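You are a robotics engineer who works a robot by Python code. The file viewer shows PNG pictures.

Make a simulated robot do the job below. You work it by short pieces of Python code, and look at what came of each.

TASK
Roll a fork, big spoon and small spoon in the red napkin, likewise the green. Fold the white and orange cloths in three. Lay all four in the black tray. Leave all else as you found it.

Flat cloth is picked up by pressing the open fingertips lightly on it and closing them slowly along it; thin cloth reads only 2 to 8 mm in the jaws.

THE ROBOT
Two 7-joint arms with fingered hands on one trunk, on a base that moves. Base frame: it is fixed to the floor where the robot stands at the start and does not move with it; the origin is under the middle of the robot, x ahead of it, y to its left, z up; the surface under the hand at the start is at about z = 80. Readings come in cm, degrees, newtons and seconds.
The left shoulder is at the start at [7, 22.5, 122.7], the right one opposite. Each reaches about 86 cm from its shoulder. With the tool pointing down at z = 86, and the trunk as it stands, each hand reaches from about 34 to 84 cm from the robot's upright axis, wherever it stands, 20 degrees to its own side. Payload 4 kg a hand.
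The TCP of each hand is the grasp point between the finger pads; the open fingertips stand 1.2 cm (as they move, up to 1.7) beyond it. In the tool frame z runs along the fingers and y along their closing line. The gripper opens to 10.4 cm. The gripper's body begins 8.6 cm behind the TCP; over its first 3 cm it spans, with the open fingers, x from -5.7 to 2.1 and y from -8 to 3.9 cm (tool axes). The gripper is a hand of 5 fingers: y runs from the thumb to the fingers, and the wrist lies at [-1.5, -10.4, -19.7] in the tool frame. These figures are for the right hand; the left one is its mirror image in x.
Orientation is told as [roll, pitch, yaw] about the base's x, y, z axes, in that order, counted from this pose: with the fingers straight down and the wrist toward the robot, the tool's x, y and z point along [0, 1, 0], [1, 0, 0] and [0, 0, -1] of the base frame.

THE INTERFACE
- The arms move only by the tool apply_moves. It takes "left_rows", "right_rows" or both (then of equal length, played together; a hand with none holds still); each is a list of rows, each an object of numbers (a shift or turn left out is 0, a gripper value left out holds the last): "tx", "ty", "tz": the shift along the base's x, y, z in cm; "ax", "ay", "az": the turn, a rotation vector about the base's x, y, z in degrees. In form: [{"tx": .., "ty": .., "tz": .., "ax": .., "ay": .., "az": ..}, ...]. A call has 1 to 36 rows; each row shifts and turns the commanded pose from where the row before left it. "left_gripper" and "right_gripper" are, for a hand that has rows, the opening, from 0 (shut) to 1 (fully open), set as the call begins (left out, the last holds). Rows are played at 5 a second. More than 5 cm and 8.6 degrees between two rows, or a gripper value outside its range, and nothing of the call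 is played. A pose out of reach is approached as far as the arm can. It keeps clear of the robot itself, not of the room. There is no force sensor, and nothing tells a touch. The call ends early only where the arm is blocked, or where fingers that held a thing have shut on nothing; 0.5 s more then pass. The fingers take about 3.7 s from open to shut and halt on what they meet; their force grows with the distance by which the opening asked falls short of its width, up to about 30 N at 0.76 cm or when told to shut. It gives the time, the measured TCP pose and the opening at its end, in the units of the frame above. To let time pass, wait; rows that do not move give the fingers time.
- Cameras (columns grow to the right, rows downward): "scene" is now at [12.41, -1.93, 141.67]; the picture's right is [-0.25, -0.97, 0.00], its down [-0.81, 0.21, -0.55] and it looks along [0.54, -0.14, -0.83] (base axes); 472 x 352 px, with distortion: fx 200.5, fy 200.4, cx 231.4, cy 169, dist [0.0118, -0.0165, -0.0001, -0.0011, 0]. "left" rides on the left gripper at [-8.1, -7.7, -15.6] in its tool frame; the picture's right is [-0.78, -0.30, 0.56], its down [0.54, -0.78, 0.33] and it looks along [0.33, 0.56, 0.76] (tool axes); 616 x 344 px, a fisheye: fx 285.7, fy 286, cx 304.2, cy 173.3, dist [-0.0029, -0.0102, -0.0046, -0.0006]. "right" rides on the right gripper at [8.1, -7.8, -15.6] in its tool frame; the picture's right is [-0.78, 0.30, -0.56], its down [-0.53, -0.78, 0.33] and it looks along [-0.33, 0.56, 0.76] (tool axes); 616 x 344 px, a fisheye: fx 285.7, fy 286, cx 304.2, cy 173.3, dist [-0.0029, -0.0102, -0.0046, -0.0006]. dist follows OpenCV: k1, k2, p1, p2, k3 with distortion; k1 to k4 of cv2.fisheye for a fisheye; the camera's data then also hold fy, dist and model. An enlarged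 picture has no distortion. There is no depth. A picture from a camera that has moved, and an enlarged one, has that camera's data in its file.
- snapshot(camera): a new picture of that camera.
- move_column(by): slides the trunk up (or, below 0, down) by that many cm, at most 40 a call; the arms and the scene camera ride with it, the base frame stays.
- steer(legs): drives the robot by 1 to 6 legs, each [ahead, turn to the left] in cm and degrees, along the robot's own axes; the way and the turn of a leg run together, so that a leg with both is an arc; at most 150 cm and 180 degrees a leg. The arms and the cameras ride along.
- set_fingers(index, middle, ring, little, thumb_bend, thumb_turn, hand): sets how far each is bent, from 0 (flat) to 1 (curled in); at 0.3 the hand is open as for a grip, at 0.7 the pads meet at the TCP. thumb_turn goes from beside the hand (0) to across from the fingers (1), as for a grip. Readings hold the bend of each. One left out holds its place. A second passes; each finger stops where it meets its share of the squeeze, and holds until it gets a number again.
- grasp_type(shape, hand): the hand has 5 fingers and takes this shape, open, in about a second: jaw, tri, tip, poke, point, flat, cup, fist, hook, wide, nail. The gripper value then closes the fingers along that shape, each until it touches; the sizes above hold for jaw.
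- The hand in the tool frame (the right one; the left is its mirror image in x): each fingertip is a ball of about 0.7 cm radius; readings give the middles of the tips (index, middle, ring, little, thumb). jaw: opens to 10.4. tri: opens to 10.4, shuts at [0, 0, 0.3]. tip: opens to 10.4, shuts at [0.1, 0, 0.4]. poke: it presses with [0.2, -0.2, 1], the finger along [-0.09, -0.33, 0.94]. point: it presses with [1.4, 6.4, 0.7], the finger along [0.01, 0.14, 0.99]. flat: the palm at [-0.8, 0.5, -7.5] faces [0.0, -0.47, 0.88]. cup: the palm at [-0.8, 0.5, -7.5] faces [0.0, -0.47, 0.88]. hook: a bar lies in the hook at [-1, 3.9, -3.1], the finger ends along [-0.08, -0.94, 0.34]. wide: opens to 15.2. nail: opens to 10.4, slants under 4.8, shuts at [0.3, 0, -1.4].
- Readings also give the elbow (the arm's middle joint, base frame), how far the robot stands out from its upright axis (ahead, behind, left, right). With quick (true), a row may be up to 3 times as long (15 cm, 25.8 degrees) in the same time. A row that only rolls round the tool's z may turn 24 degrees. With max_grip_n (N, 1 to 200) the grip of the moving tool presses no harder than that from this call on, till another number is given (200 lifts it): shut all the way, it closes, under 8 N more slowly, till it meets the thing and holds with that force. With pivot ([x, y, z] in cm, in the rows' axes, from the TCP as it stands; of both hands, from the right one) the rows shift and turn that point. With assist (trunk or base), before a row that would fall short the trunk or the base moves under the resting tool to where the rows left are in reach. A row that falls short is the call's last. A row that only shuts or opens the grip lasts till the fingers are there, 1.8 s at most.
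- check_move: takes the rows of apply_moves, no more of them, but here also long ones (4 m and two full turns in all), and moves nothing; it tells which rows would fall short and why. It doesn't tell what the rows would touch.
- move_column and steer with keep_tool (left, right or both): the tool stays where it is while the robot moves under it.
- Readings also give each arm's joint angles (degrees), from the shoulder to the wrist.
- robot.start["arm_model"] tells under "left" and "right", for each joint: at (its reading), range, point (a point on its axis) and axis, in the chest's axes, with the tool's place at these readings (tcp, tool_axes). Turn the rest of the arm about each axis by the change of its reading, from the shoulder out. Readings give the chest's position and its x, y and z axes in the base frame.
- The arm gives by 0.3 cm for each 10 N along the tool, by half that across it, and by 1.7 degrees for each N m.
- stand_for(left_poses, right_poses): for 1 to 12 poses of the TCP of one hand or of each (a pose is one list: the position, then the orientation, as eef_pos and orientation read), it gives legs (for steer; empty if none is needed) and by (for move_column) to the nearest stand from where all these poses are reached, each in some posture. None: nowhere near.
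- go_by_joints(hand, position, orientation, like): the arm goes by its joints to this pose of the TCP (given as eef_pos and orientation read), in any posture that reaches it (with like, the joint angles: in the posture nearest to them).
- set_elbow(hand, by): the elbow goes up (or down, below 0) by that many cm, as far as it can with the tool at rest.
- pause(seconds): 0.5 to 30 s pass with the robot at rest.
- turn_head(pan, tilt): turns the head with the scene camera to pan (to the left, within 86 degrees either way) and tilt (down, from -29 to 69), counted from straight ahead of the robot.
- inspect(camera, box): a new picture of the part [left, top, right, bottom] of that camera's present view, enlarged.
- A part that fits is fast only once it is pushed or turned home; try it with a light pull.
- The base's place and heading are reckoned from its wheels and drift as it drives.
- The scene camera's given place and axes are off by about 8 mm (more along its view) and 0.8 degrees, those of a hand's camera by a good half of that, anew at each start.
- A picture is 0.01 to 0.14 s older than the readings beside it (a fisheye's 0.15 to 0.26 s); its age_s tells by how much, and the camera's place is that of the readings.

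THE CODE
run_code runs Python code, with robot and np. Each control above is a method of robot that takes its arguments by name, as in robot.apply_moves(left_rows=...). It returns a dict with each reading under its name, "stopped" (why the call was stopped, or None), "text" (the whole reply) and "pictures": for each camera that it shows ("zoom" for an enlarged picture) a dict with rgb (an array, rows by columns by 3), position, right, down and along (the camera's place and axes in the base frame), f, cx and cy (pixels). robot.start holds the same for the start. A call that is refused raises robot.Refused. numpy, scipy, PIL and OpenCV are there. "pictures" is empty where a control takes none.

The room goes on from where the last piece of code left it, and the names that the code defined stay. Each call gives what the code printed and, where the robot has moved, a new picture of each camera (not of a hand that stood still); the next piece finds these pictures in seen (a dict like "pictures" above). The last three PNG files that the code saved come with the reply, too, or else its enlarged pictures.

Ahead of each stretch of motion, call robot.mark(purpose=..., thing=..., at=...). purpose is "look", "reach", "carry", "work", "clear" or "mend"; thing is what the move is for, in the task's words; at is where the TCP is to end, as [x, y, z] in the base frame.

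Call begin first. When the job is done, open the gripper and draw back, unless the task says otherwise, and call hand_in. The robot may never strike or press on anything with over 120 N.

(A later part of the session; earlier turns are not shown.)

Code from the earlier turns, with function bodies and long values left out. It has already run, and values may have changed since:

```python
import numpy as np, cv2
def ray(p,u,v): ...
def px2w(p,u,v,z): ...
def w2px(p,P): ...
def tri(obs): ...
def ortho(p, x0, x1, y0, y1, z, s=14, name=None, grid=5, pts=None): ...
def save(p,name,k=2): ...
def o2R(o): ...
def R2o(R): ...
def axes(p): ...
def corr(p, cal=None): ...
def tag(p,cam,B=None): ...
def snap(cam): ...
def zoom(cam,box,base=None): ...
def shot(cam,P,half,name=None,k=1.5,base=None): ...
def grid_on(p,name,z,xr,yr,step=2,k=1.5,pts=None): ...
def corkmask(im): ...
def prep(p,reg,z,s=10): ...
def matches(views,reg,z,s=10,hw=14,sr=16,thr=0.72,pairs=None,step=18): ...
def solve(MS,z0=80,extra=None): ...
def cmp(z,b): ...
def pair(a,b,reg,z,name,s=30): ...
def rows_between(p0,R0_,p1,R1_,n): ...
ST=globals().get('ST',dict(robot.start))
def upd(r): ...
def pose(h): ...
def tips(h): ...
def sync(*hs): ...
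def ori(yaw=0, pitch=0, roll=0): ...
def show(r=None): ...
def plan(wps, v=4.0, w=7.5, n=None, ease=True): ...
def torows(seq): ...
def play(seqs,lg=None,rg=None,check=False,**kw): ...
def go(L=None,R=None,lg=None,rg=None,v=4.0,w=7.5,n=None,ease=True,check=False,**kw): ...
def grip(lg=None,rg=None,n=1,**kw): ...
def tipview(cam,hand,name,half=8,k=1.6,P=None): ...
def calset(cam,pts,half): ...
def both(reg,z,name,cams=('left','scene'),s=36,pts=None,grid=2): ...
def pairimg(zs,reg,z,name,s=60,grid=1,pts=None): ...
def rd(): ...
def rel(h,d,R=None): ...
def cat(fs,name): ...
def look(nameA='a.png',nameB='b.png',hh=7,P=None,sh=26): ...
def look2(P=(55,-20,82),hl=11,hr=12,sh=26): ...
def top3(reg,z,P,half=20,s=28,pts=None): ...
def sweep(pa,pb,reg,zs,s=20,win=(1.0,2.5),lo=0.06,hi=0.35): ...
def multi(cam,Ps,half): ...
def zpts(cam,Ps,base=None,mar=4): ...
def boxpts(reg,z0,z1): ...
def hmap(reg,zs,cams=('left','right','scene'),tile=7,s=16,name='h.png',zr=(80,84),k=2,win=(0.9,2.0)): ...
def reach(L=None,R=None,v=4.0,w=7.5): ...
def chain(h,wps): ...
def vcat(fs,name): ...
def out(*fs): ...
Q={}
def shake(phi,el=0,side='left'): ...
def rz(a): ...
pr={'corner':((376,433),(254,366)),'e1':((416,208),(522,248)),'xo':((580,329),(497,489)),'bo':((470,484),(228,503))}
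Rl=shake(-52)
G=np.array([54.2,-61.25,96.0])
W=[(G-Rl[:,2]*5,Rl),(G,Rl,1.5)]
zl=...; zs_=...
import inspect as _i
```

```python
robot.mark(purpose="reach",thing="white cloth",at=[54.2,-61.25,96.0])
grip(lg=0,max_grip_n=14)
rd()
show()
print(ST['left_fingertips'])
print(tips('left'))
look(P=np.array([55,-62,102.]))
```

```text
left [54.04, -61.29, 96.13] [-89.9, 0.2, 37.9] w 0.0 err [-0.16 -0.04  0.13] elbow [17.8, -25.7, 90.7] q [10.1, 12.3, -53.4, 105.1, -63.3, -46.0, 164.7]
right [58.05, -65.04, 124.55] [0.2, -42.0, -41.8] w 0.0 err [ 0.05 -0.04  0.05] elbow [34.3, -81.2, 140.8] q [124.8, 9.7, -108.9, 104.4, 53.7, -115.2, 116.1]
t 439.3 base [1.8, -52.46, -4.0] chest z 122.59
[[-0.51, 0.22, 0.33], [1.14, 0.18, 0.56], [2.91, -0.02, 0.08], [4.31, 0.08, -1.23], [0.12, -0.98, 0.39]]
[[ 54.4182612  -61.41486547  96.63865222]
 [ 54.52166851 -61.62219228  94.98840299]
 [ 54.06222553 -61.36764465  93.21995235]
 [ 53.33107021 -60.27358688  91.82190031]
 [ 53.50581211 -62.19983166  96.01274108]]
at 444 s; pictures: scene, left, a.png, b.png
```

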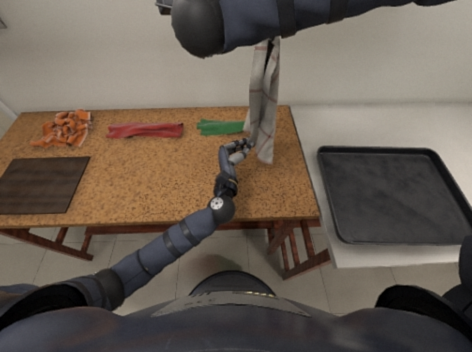

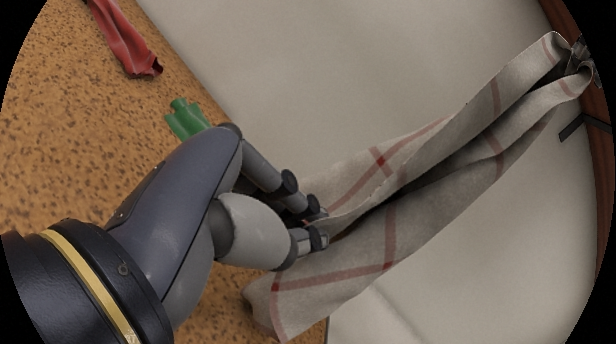

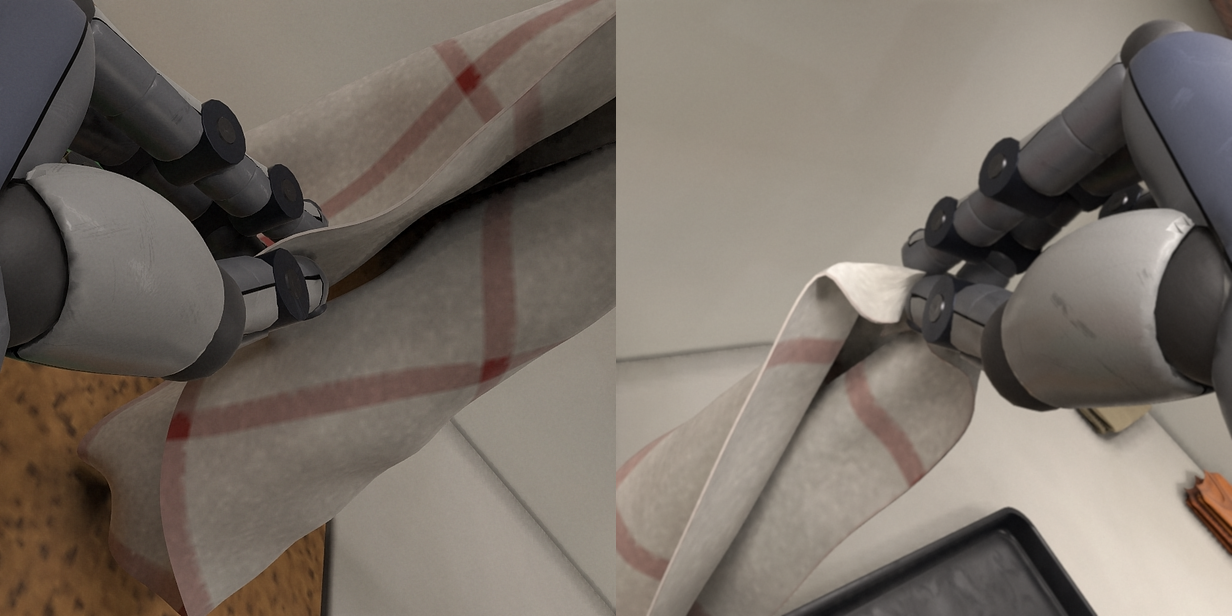

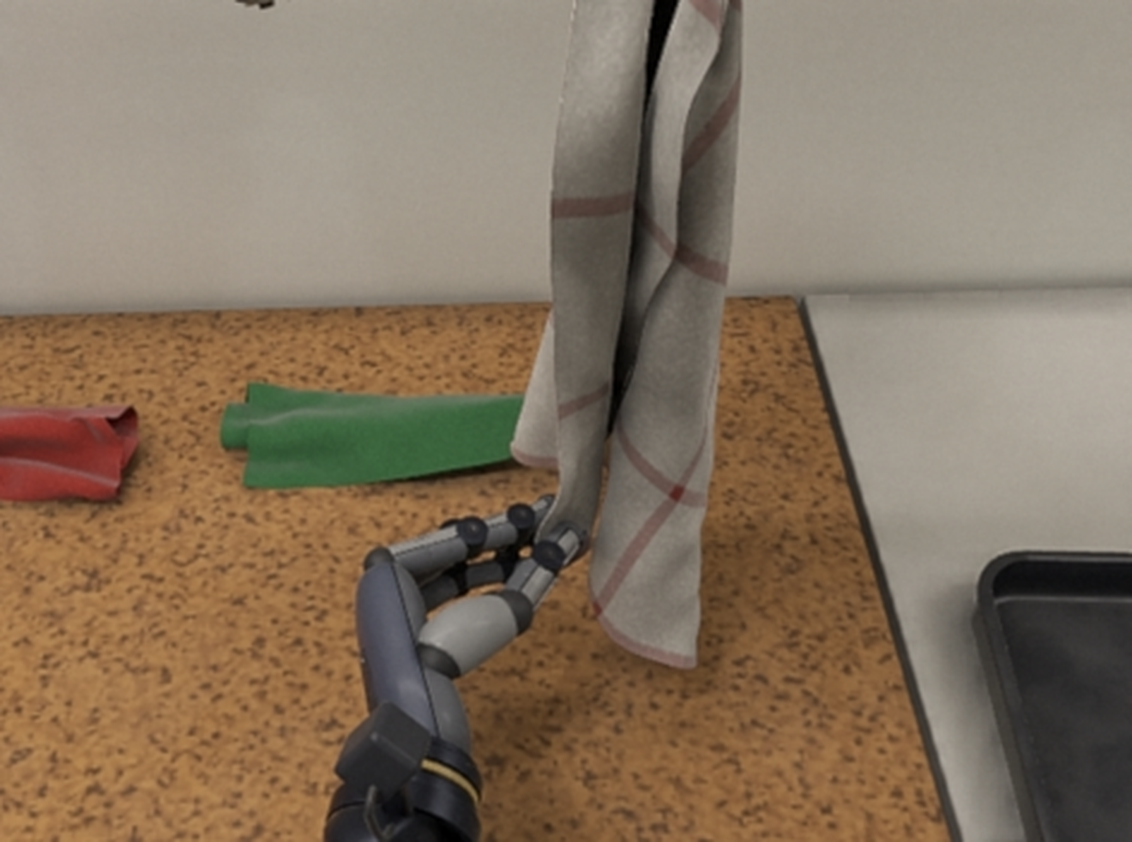

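```python
am=robot.start['arm_model']['left']
print([ (j['range']) for j in am['joints']] if 'joints' in am else am)
for x in [48,52,56]:
  for z in [116]:
    for p in [-50,-30,-10]:
        print(x,z,p,end=' ')
        reach(L=[(np.array([x+1,-42.,z]),ori(-4,p))],R=[(np.array([x-1,-70.5,z]),ori(-4,p))])
```

```text
{'at': [6.7, 17.3, -6.61, 138.85, 11.83, -105.77, 17.92], 'range': [[-66.0, 170.0], [-23.0, 147.0], [-147.0, 147.0], [2.0, 144.0], [-164.0, 164.0], [-115.0, 115.0], [-172.0, 172.0]], 'point': [[6.98, 15.5, 0.01], [6.98, 22.5, 0.01], [8.09, 25.45, -9.38], [12.65, 32.1, -31.12], [19.92, 29.38, -24.63], [31.89, 23.14, -8.44], [35.2, 23.14, -12.83]], 'axis': [[0.0, -1.0, 0.0], [0.9931, 0.0, 0.1168], [-0.1116, -0.2973, 0.9482], [-0.0798, -0.9484, -0.3068], [-0.5678, 0.2962, -0.768], [-0.246, -0.9514, -0.185], [-0.6016, 0.0002, 0.7988]], 'slides': [False, False, False, False, False, False, False], 'tcp': [42.33, 21.64, -28.16], 'tool_axes': [[0.0002, 1.0, -0.0001], [1.0, -0.0002, -0.0002], [-0.0002, -0.0001, -1.0]]}
48 116 -50 14 rows left hand would fall short: row 10, 11, 12, 13, 14 (row 10: joint 4 at its end (1 is at the shoulder); short by 1.2 cm and 3.0 degrees; the last pose is in reach with the trunk moved by 15.0 cm; with assist the robot looks for a place from which the rows are in reach)
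right hand would fall short: row 11, 12, 13, 14 (row 11: joint 4 at its end (1 is at the shoulder); short by 1.2 cm and 3.0 degrees; the last pose is in reach with the trunk moved by 15.0 cm; with assist the robot looks for a place from which the rows are in reach)
left fingertips at the last pose, as now bent (base frame): [[49.3, -42.9, 116.1], [49.5, -41.0, 116.0], [49.1, -39.3, 116.2], [48.3, -37.7, 117.0], [48.5, -42.0, 115.2]]
right fingertips at the last pose, as now bent (base frame): [[47.5, -69.8, 116.0], [47.3, -71.6, 115.9], [46.8, -73.3, 116.0], [45.9, -74.7, 117.0], [46.7, -70.6, 115.2]]
48 116 -30 14 rows left hand would fall short: row 10, 11, 12, 13, 14 (row 10: joint 4 at its end (1 is at the shoulder); short by 1.6 cm and 5.0 degrees; the last pose is in reach with the trunk moved by -5.0 cm; with assist the robot looks for a place from which the rows are in reach)
right hand would fall short: row 13, 14 (row 13: joint 4 at its end (1 is at the shoulder); short by 1.2 cm and 3.0 degrees; the last pose is in reach with the trunk moved by -5.0 cm; with assist the robot looks for a place from which the rows are in reach)
left fingertips at the last pose, as now bent (base frame): [[49.3, -42.9, 116.0], [49.4, -41.0, 115.8], [49.1, -39.3, 116.2], [48.7, -37.7, 117.3], [48.2, -42.0, 115.3]]
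right fingertips at the last pose, as now bent (base frame): [[47.4, -69.8, 115.8], [47.2, -71.6, 115.8], [46.7, -73.3, 116.0], [46.3, -74.8, 117.2], [46.4, -70.6, 115.4]]
48 116 -10 14 rows ok
52 116 -50 14 rows left hand would fall short: row 12, 13, 14 (row 12: joint 4 at its end (1 is at the shoulder); short by 0.6 cm and 2.0 degrees; the last pose is in reach with the trunk moved by -10.0 cm; with assist the robot looks for a place from which the rows are in reach)
right hand would fall short: row 13, 14 (row 13: joint 4 at its end (1 is at the shoulder); short by 0.8 cm and 2.0 degrees; the last pose is in reach with the trunk moved by -10.0 cm; with assist the robot looks for a place from which the rows are in reach)
left fingertips at the last pose, as now bent (base frame): [[53.3, -42.9, 116.1], [53.5, -41.0, 116.0], [53.1, -39.3, 116.2], [52.3, -37.7, 117.0], [52.6, -42.0, 115.2]]
right fingertips at the last pose, as now bent (base frame): [[51.5, -69.8, 116.0], [51.3, -71.6, 115.9], [50.8, -73.3, 116.0], [50.0, -74.7, 117.0], [50.7, -70.6, 115.2]]
52 116 -30 14 rows ok
52 116 -10 14 rows ok
56 116 -50 14 rows ok
56 116 -30 14 rows ok
56 116 -10 14 rows ok
at 445 s; pictures: scene
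```

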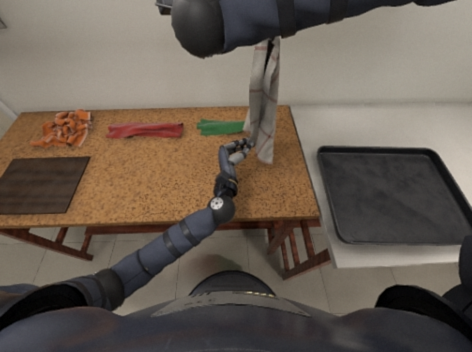

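```python
Lp=np.array([48.5,-42.0,117.5]);Rp=np.array([47.0,-70.5,117.5])
L=[(Lp,ori(-3,-10))];R=[(Rp,ori(-10,-10))]
if reach(L=L,R=R):
    robot.mark(purpose="work",thing="white cloth",at=list(Lp))
    go(L=L,R=R,v=3.0,w=7)
    upd(robot.pause(seconds=0.8))
    show()
    print(ST['left_fingertips'],ST['right_fingertips'])
    look(P=np.array([47,-56,103.]),sh=24)
```

```text
14 rows ok
left [48.36, -41.96, 117.71] [-0.1, -9.9, -2.8] w 0.0 err [-0.14  0.04  0.21] elbow [37.8, -12.1, 121.5] q [84.8, 41.2, -54.8, 133.9, 59.0, -112.0, 75.7]
right [46.97, -70.49, 117.53] [0.1, -10.0, -9.9] w 0.0 err [-0.03  0.01  0.03] elbow [24.9, -99.5, 137.2] q [128.0, 46.6, -103.0, 132.8, 72.1, -84.3, 92.5]
t 449.5 base [1.8, -52.46, -4.0] chest z 122.72
[[-0.84, 0.27, 0.35], [1.07, 0.02, 0.37], [2.91, -0.02, 0.08], [4.31, 0.08, -1.23], [0.05, -0.7, 0.3]] [[0.68, 0.19, 0.4], [-1.16, 0.1, 0.36], [-2.83, -0.12, 0.01], [-4.28, 0.22, -1.18], [-0.11, -0.86, 0.31]]
at 450 s; pictures: scene, right, left, a.png, b.png
```

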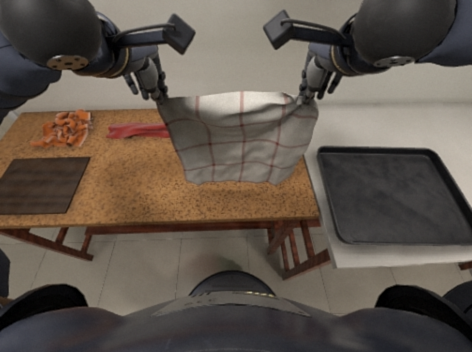

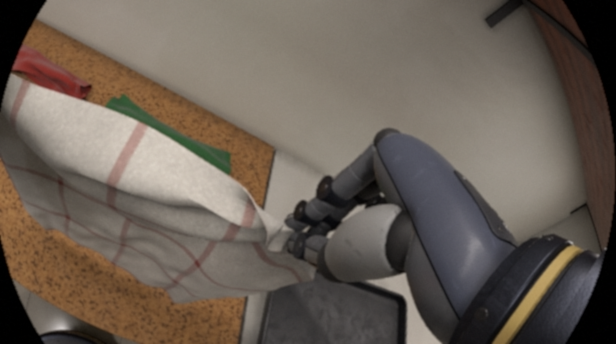

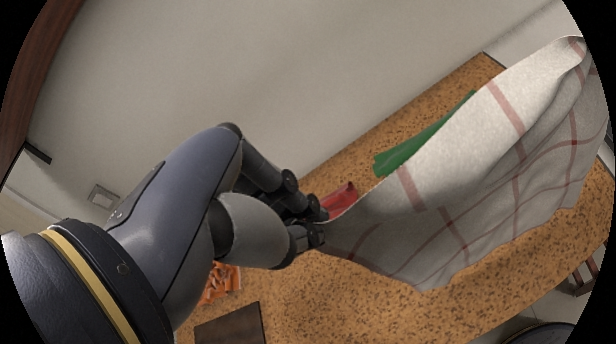

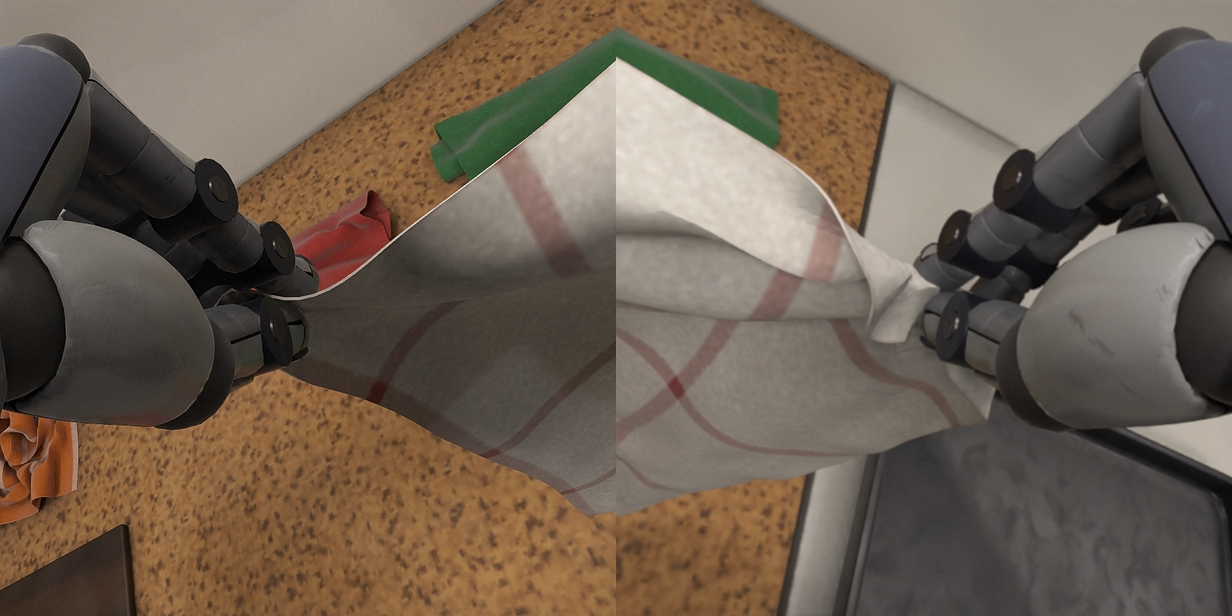

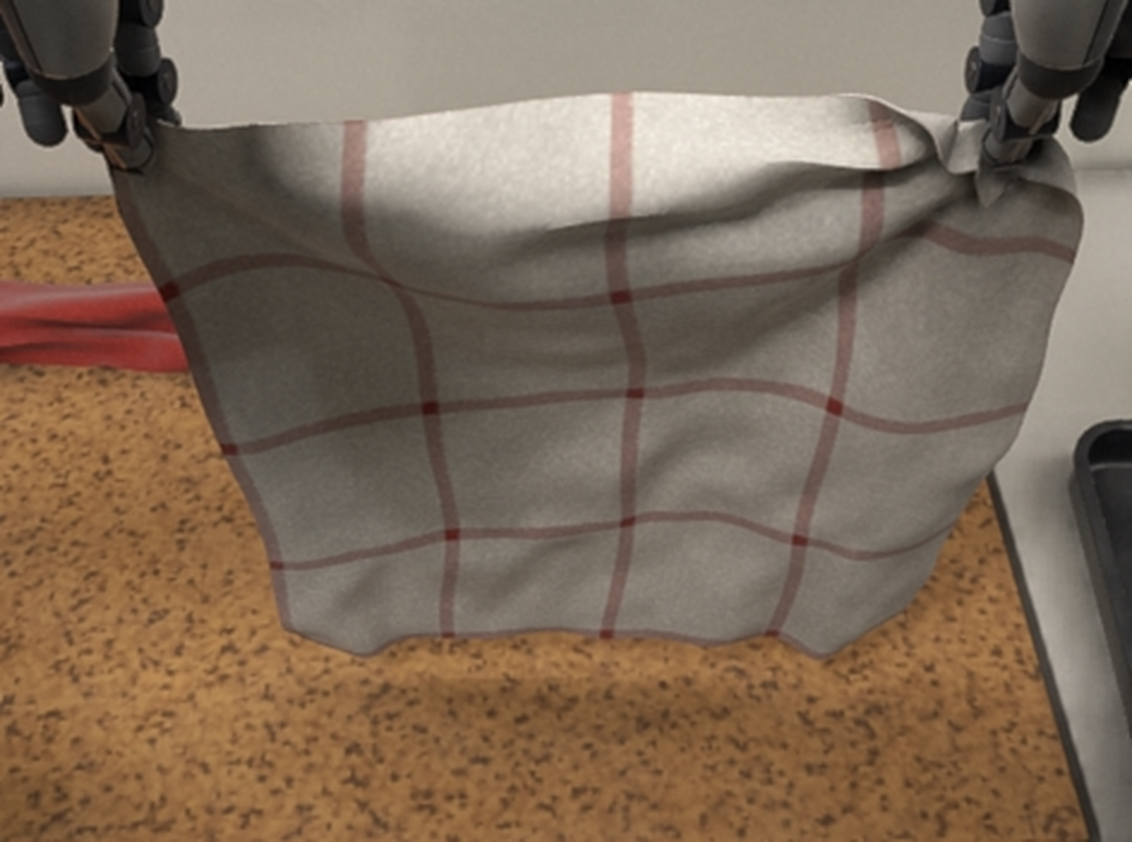

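```python
Lp=np.array([55,-48.,128.5]);Rp=np.array([53,-58,102.5])
Rs=shake(40,side='right');print(Rs.round(2))
L=[(Lp,ori(-10,-35))];R=[(Rp,Rs)]
if reach(L=L,R=R):
    robot.mark(purpose="work",thing="white cloth",at=list(Rp))
    go(L=L,R=R,v=3.0,w=7.5)
    grip(rg=0.4)
    Rp2=Rp-Rs[:,2]*7+np.array([0,0,-5.])
    robot.mark(purpose="clear",thing="white cloth",at=list(Rp2))
    go(R=[(Rp2,Rs)],v=2.5)
    upd(robot.pause(seconds=1.0))
    show()
    print(ST['left_fingertips'],ST['right_fingertips'])
    a=shot('right',np.array([55,-52,98.]),13,'a.png');b=shot('scene',np.array([54,-51,103.]),24,'b.png',2.4)
```

```text
[[ 0.    0.64  0.77]
 [-0.   -0.77  0.64]
 [ 1.   -0.    0.  ]]
14 rows ok
left [54.84, -48.0, 128.77] [-0.4, -34.7, -9.6] w 0.0 err [-0.16  0.    0.27] elbow [38.4, -14.0, 128.5] q [100.9, 37.6, -66.4, 126.5, 43.7, -94.9, 72.8]
right [47.64, -62.49, 97.58] [90.1, 0.1, -50.1] w 4.13 err [0.   0.01 0.08] elbow [8.7, -93.0, 94.5] q [3.1, 34.4, -55.1, 124.4, -64.0, -55.2, 172.5]
t 458.3 base [1.8, -52.46, -4.0] chest z 122.57
[[-0.84, 0.27, 0.35], [1.07, 0.02, 0.37], [2.91, -0.02, 0.08], [4.31, 0.08, -1.23], [0.05, -0.7, 0.3]] [[0.56, 2.82, 0.33], [-1.11, 2.84, 0.35], [-2.83, 2.84, 0.05], [-4.28, 2.96, -1.22], [-0.09, -2.93, 0.35]]
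at 458 s; pictures: scene, right, left, a.png, b.png
```

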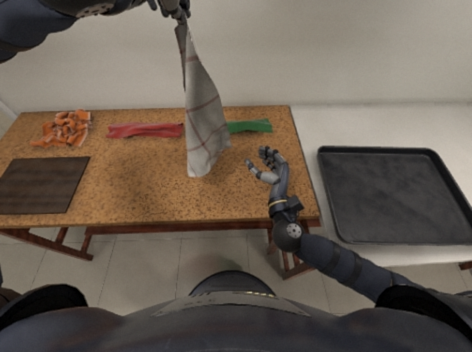

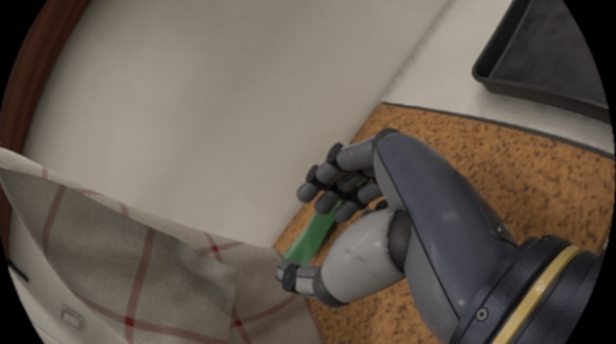

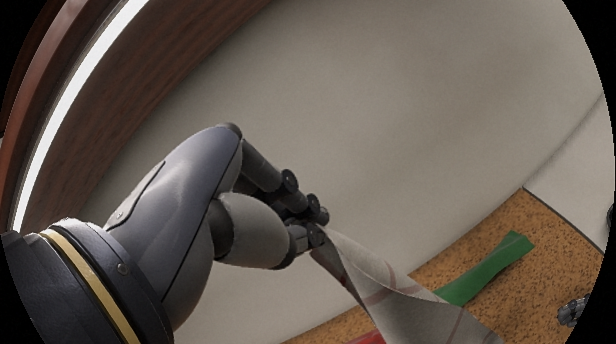

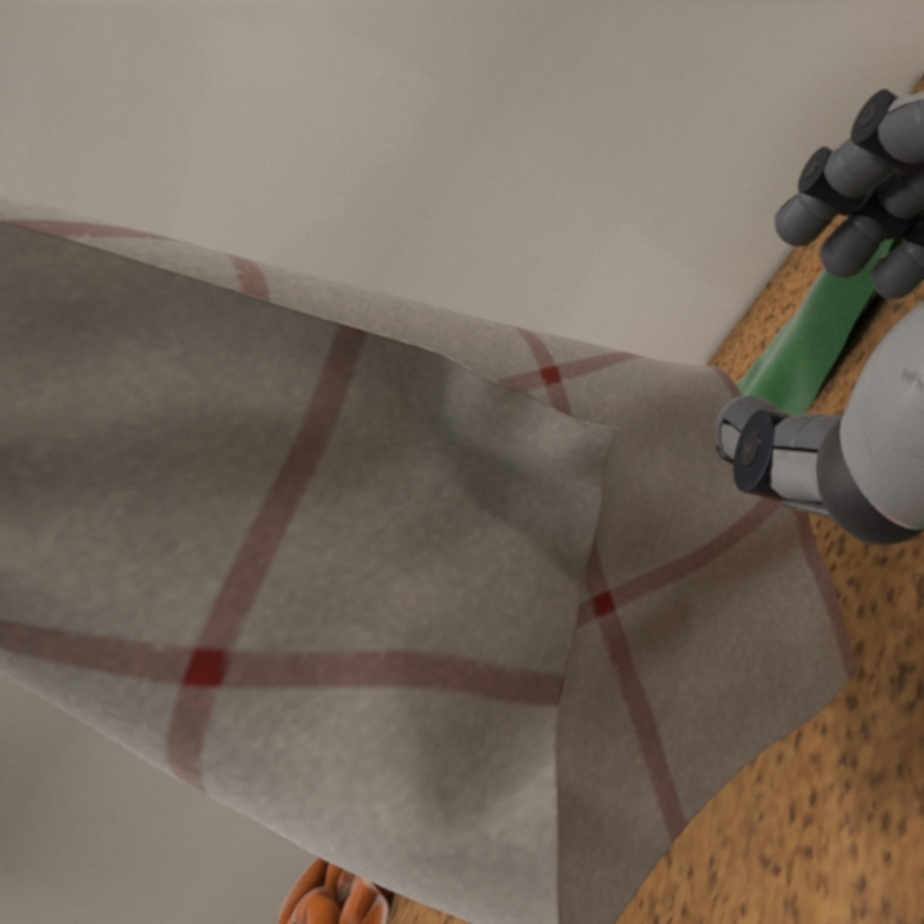

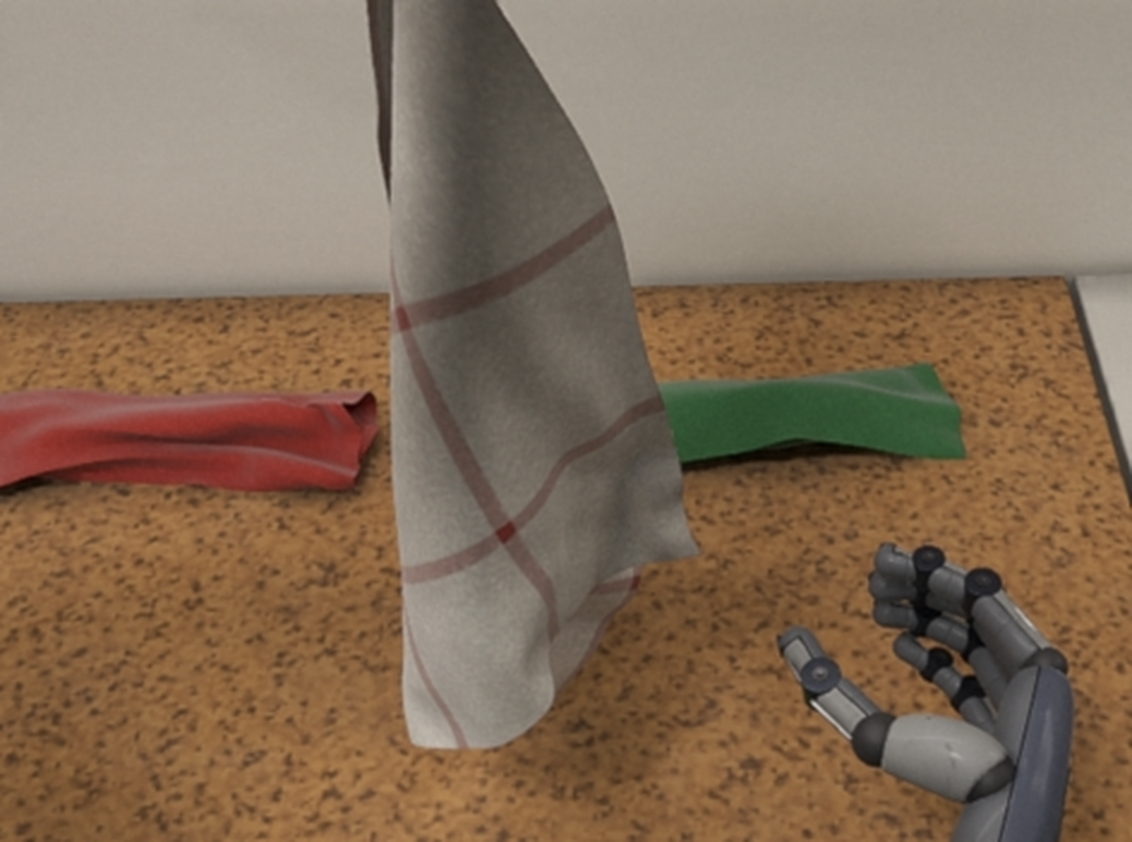

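```python
def T(u1,v1,u2,v2): return tri([(a,u1/1.5,v1/1.5),(b,u2/2.4,v2/2.4)])
for nm,q in dict(A=(614,430,699,552),e1=(347,328,662,403),x=(206,666,506,532),s1=(560,690,554,622),mid=(440,352,681,470)).items(): print(nm,T(*q))
```

```text
A (array([ 50.20611681, -56.1975278 ,  98.87378335]), array([0.02, 0.02]))
e1 (array([ 51.33471977, -54.88796308, 106.49722056]), array([0.05, 0.05]))
x (array([ 46.73323331, -48.76212123, 104.84841587]), array([0.05, 0.05]))
s1 (array([ 48.44238907, -49.66640479,  96.45455259]), array([0.26, 0.26]))
mid (array([ 50.34968511, -55.70458152, 104.05896206]), array([0.31, 0.31]))
at 458 s; pictures: none, as the robot has not moved
```

```python
Rs=shake(80,side='right');Pg=np.array([49.9,-54.5,100.8])
R=[(Pg-Rs[:,2]*4.5+[0.6,0,0],Rs),(Pg,Rs,1.5)]
if reach(R=R):
    robot.mark(purpose="reach",thing="white cloth",at=list(Pg))
    go(R=R,rg=0.35,v=2.5,w=7.5)
    rd();show()
    a=shot('right',Pg,7,'a.png');b=shot('scene',Pg,13,'b.png',2.0)
```

```text
10 rows ok
left [54.86, -47.96, 128.72] [-0.4, -34.7, -9.6] w 0.0 err [-0.14  0.04  0.22] elbow [38.4, -14.0, 128.5] q [101.0, 37.6, -66.3, 126.4, 43.8, -94.9, 72.7]
right [49.87, -54.55, 100.9] [90.2, 0.0, -10.3] w 3.77 err [-0.03 -0.05  0.1 ] elbow [16.2, -96.0, 98.1] q [20.5, 39.4, -52.7, 116.6, -23.5, -11.2, 153.0]
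t 460.8 base [1.8, -52.46, -4.0] chest z 122.46
at 461 s; pictures: scene, right, a.png, b.png
```

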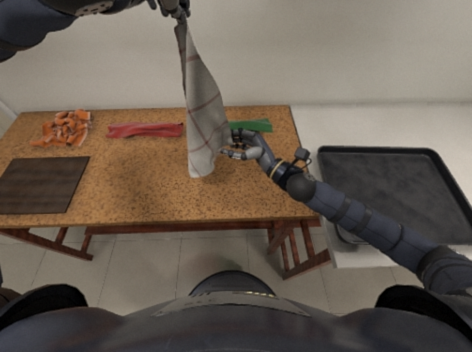

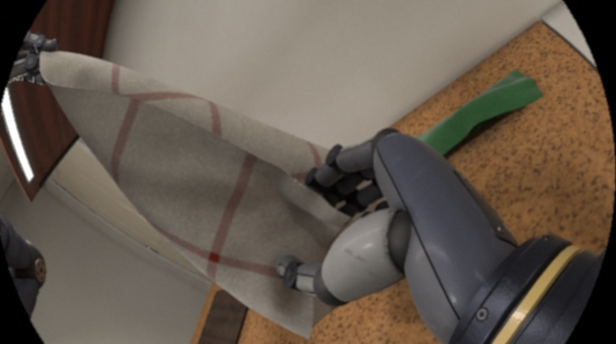

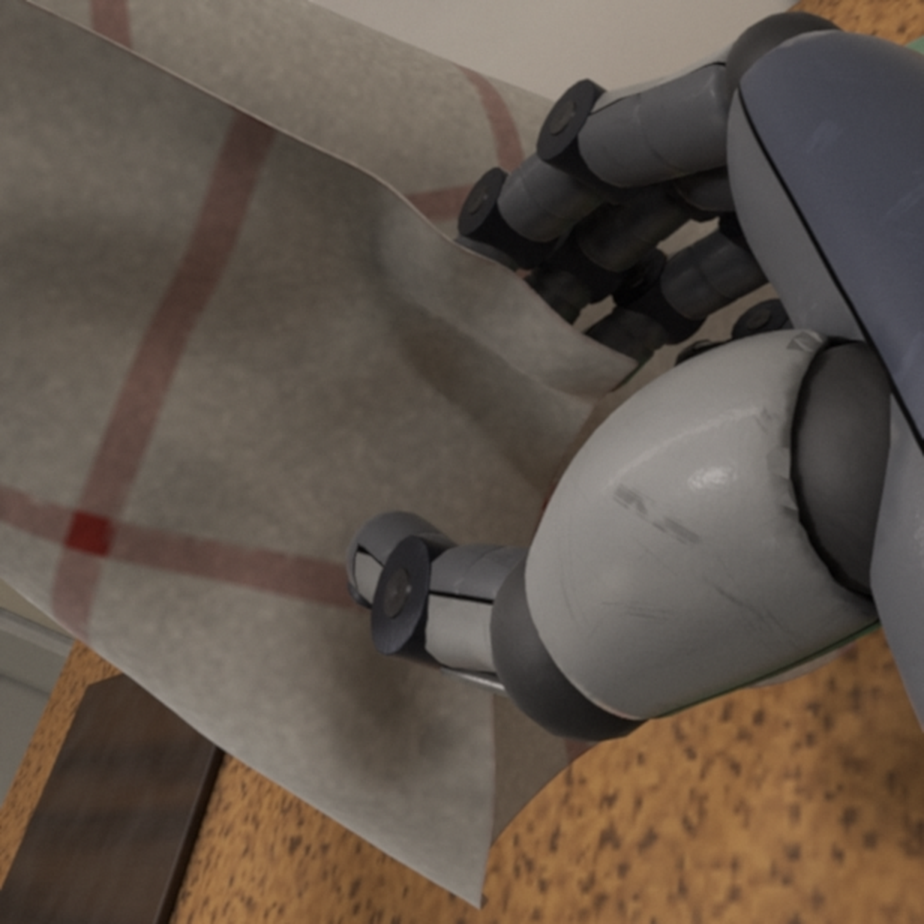

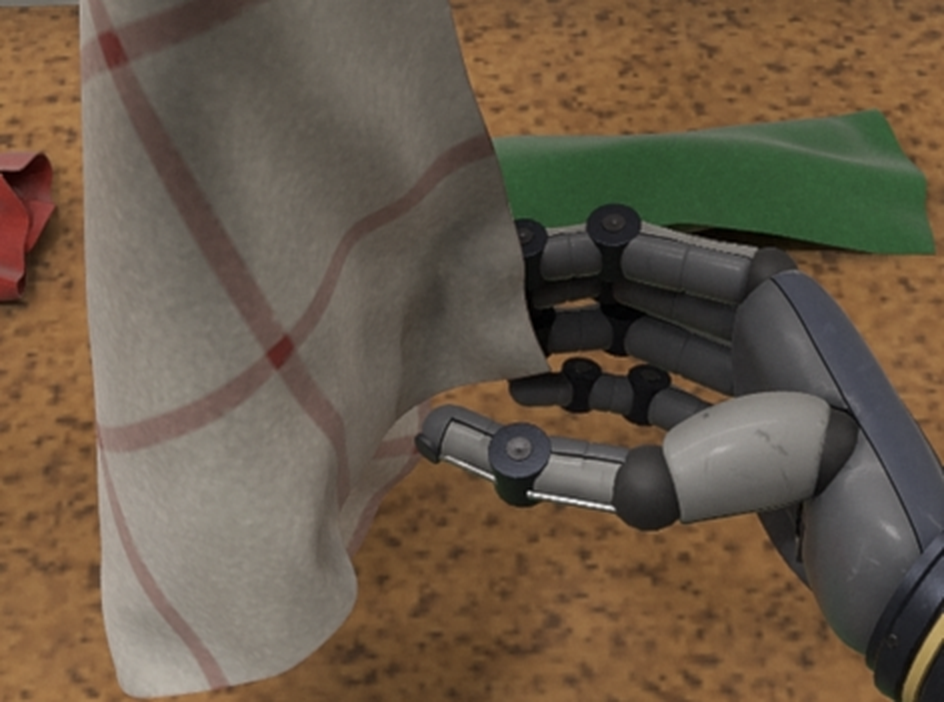

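```python
grip(rg=0,max_grip_n=14)
print(ST['right_fingertips'])
Lp=np.array([48.0,-41.0,118]);Rp=np.array([46.7,-71.0,118])
L=[(Lp,ori(-2.5,-10))];R=[(Rp,ori(-2.5,-10))]
if reach(L=L,R=R):
    robot.mark(purpose="work",thing="white cloth",at=list(Rp))
    go(L=L,R=R,v=3.0,w=7.5)
    upd(robot.pause(seconds=0.6))
    show()
    print(ST['left_fingertips'],ST['right_fingertips'])
    look(P=np.array([47,-56,103.]),sh=24)
```

```text
[[0.24, 0.41, 0.39], [-1.11, 0.11, 0.44], [-2.74, 0.05, 0.12], [-4.34, 0.23, -1.27], [-0.23, -0.66, 0.41]]
14 rows ok
left [47.84, -40.96, 118.25] [0.1, -9.7, -2.4] w 0.0 err [-0.16  0.04  0.25] elbow [35.4, -9.3, 126.7] q [98.3, 47.6, -67.5, 134.5, 66.6, -103.1, 80.5]
right [46.65, -71.03, 118.05] [0.0, -10.1, -2.3] w 0.0 err [-0.05 -0.03  0.05] elbow [25.6, -101.8, 130.9] q [111.8, 52.2, -83.8, 133.6, 69.5, -89.2, 79.3]
t 469.1 base [1.8, -52.46, -4.0] chest z 122.54
[[-0.84, 0.27, 0.35], [1.07, 0.02, 0.37], [2.91, -0.02, 0.08], [4.31, 0.08, -1.23], [0.05, -0.7, 0.3]] [[0.89, 0.39, 0.44], [-1.1, 0.0, 0.47], [-2.74, 0.05, 0.12], [-4.34, 0.23, -1.27], [0.1, -0.55, 0.4]]
at 471 s; pictures: scene, right, left, a.png, b.png
```

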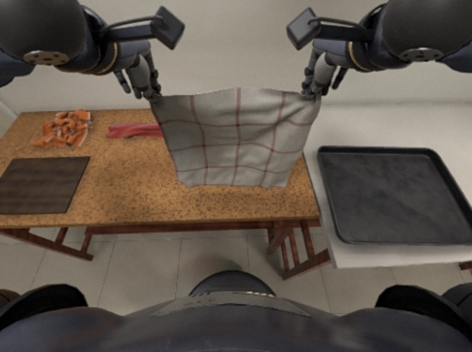

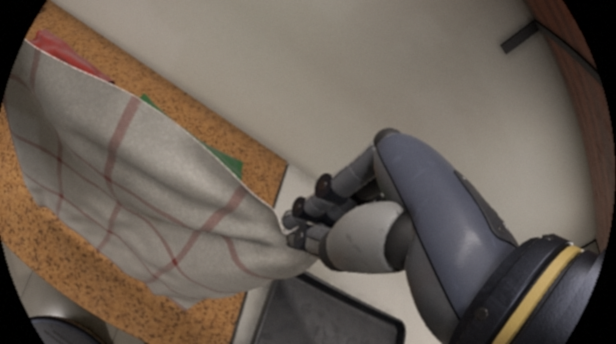

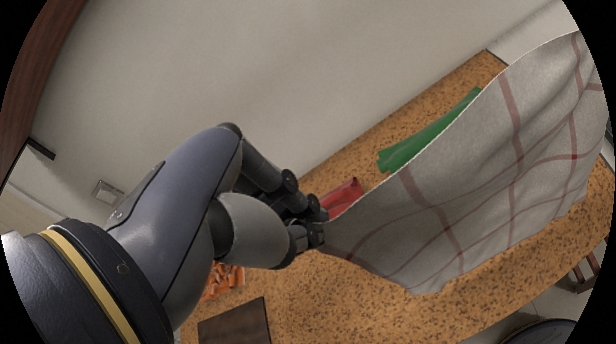

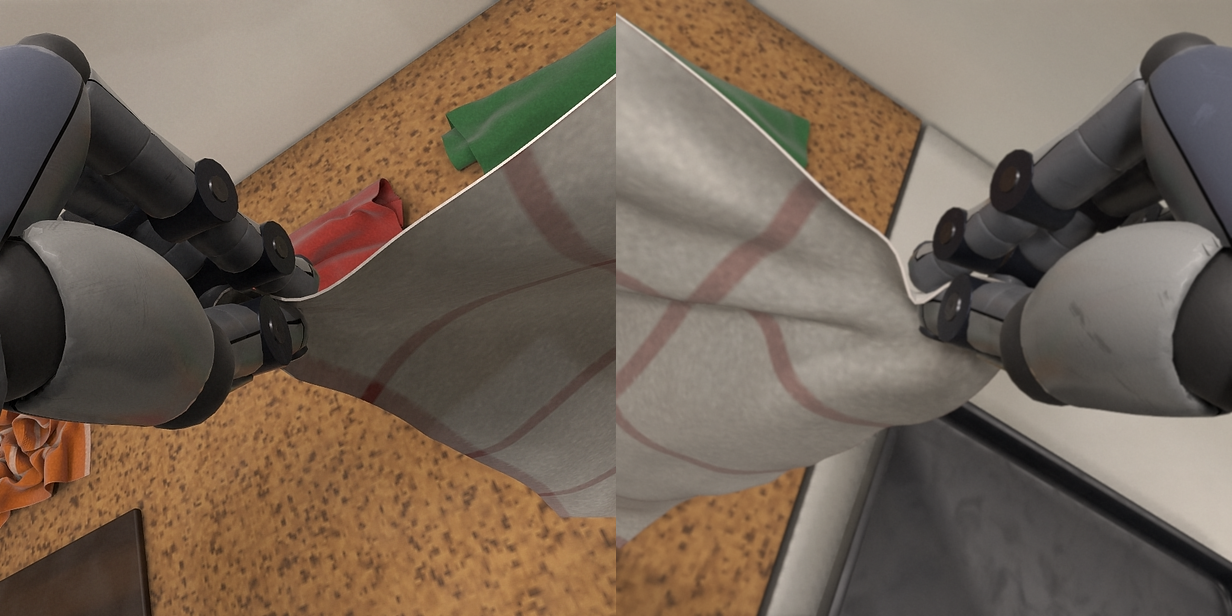

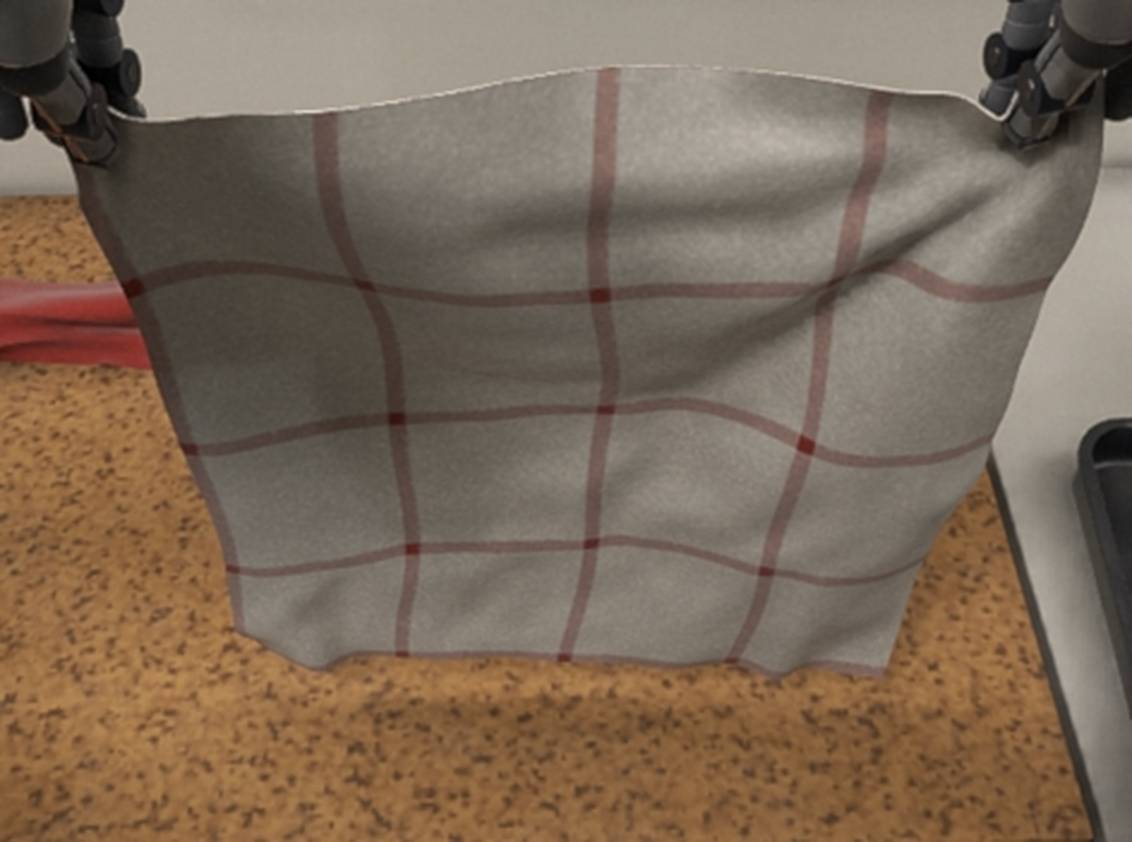

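```python
s=snap('scene')
z1=zpts('scene',boxpts((30,45,-88,-30),80,80.1),s)
ortho(z1,28,46,-88,-30,80.08,s=18,name='a.png',grid=2)
zl=shot('left',np.array([47,-56,86.]),20,'b.png');zr=shot('right',np.array([47,-56,86.]),20,'c.png')
```

```text
at 471 s; pictures: a.png, b.png, c.png
```

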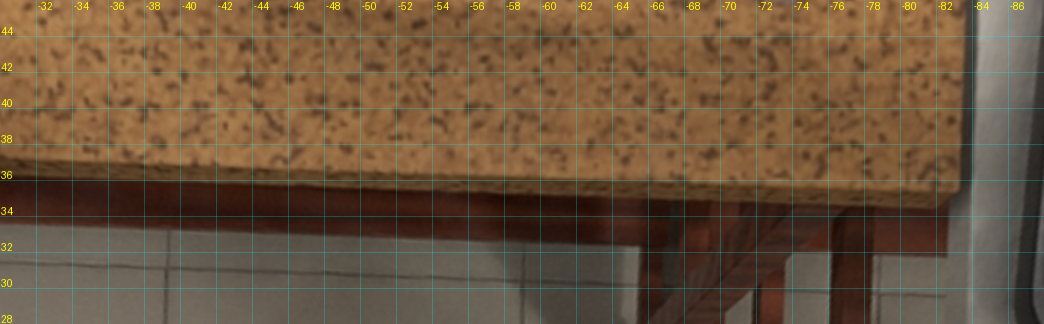

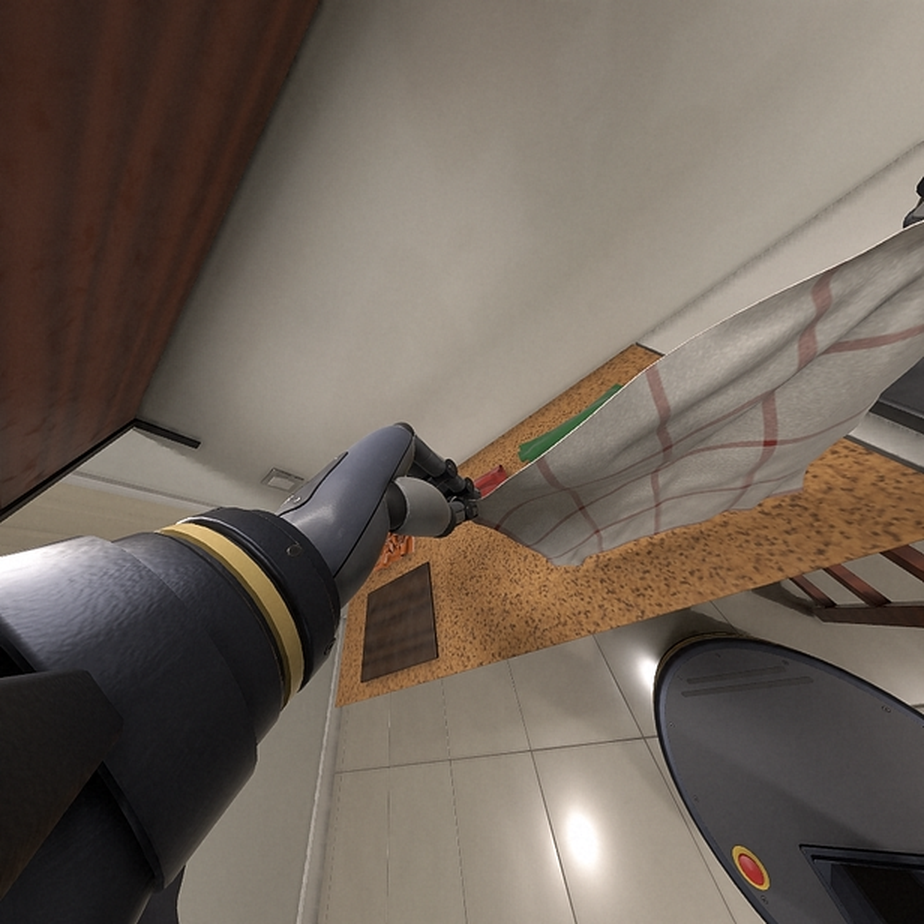

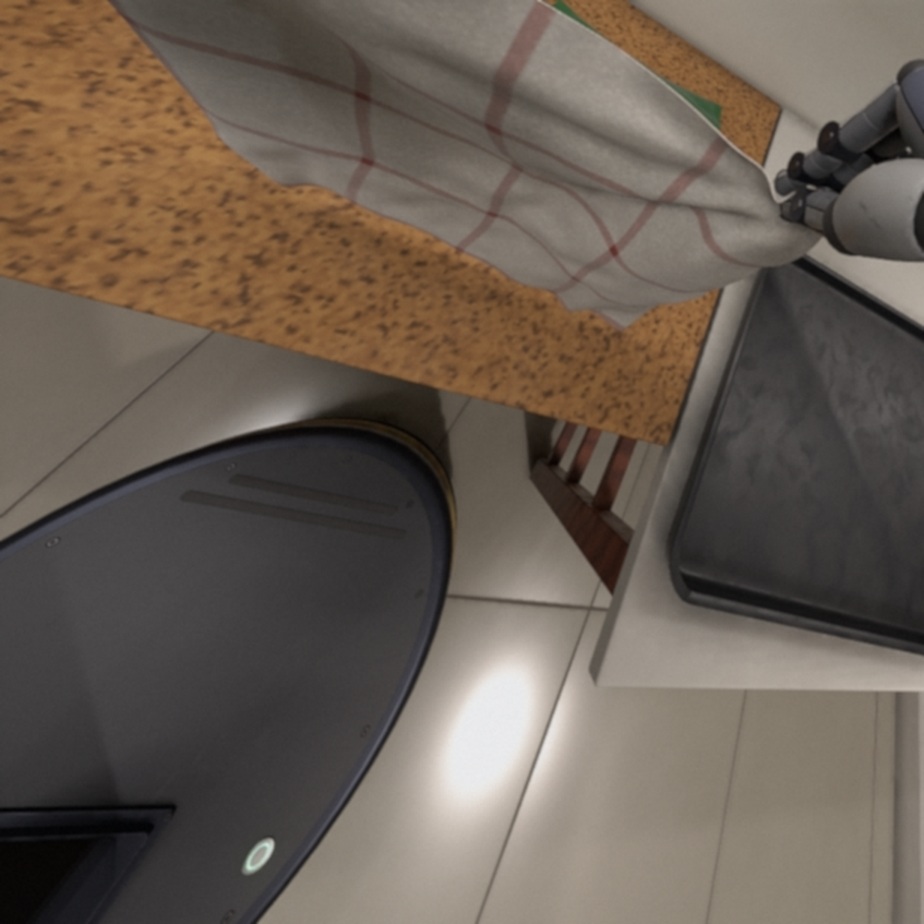

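```python
def T2(u1,v1,u2,v2): return tri([(zl,u1/1.5,v1/1.5),(zr,u2/1.5,v2/1.5)])
for nm,q in dict(bot=(655,532,458,250),x3=(658,504,493,215),x2=(655,478,517,168),x1=(667,448,494,130),top=(650,368,545,2)).items(): print(nm,T2(*q))
```

```text
bot (array([ 46.00437843, -55.69966613,  84.1554886 ]), array([0.12, 0.12]))
x3 (array([ 47.44517489, -57.27098218,  92.85152018]), array([0.01, 0.01]))
x2 (array([ 48.49407351, -57.53989192, 100.55262481]), array([0.37, 0.37]))
x1 (array([ 46.3486547 , -57.11263295, 110.65670079]), array([0.02, 0.02]))
top (array([ 48.12202257, -57.29179782, 118.93669426]), array([0.11, 0.11]))
at 471 s; pictures: none, as the robot has not moved
```

```python
robot.mark(purpose="work",thing="white cloth",at=[33.5,-40,118])
upd(robot.steer(legs=[[-14.5,0]]));sync()
show()
def two(x,z,p,yc=-55.0,hw=15.05,yaw=-1.6,v=None):
    d=rz(yaw)@np.array([0,hw,0]);c=np.array([x,yc,z])
    l=(c+d,ori(yaw,p));r=(c-d,ori(yaw,p))
    return (l+(v,),r+(v,)) if v else (l,r)
def path(pts,**k):
    w=[two(*p,**k) for p in pts];return [x[0] for x in w],[x[1] for x in w]
L,R=path([(33.5,111,-10),(38,107.5,-10),(46,103.5,-10),(54,97,-10),(61,90,-10)])
print(reach(L=L,R=R,v=2.5))
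```

```text
left [33.21, -39.75, 118.21] [0.1, -9.7, -2.1] w 0.0 err [0. 0. 0.] elbow [20.5, -8.1, 126.7] q [98.3, 47.6, -67.6, 134.5, 66.5, -103.1, 80.5]
right [32.1, -69.8, 118.04] [0.0, -10.1, -2.0] w 0.0 err [0. 0. 0.] elbow [11.2, -100.7, 130.9] q [111.9, 52.2, -83.8, 133.7, 69.6, -89.2, 79.3]
t 473.1 base [-12.74, -51.6, -3.8] chest z 122.54
18 rows ok
True
at 474 s; pictures: scene, right, left
```

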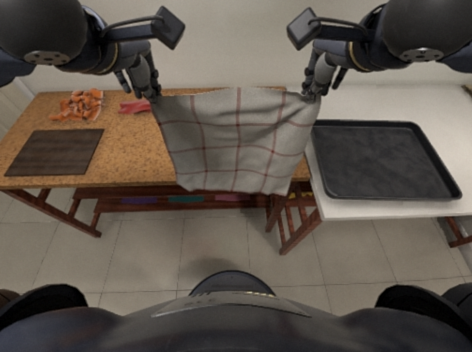

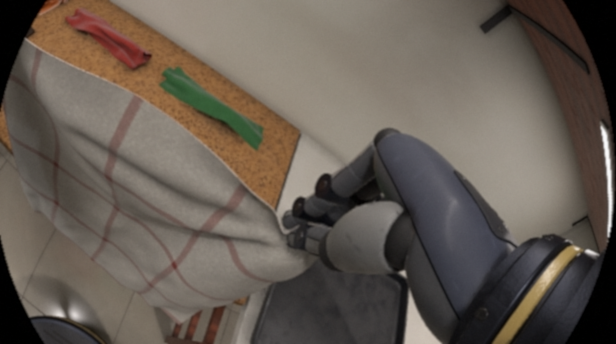

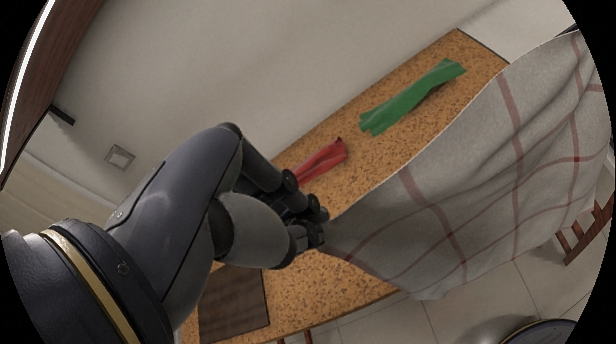

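```python
L,R=path([(33.2,110.5,-10),(38,106.5,-10),(46,102.5,-10),(54,96.5,-10),(61,90,-10)],hw=15.35,yc=-54.8)
robot.mark(purpose="work",thing="white cloth",at=list(L[-1][0]))
go(L=L,R=R,v=2.2)
rd();show()
s=snap('scene')
z1=zpts('scene',boxpts((28,68,-80,-32),80,90),s);save(z1,'b.png',2.2)
ortho(z1,28,66,-80,-32,80.2,s=20,name='a.png',grid=2)
```

```text
left [61.34, -39.43, 89.98] [0.1, -10.1, -1.6] w 0.0 err [-0.09  0.03 -0.02] elbow [25.0, -17.2, 113.4] q [71.6, 29.3, -85.8, 70.5, 35.1, -50.6, 62.5]
right [60.53, -70.04, 89.99] [0.1, -10.0, -1.5] w 0.0 err [-0.04  0.1  -0.01] elbow [22.3, -88.1, 116.6] q [79.5, 23.9, -99.7, 64.9, 43.5, -42.8, 64.6]
t 479.2 base [-12.73, -51.6, -3.8] chest z 122.62
at 481 s; pictures: scene, right, left, b.png, a.png
```

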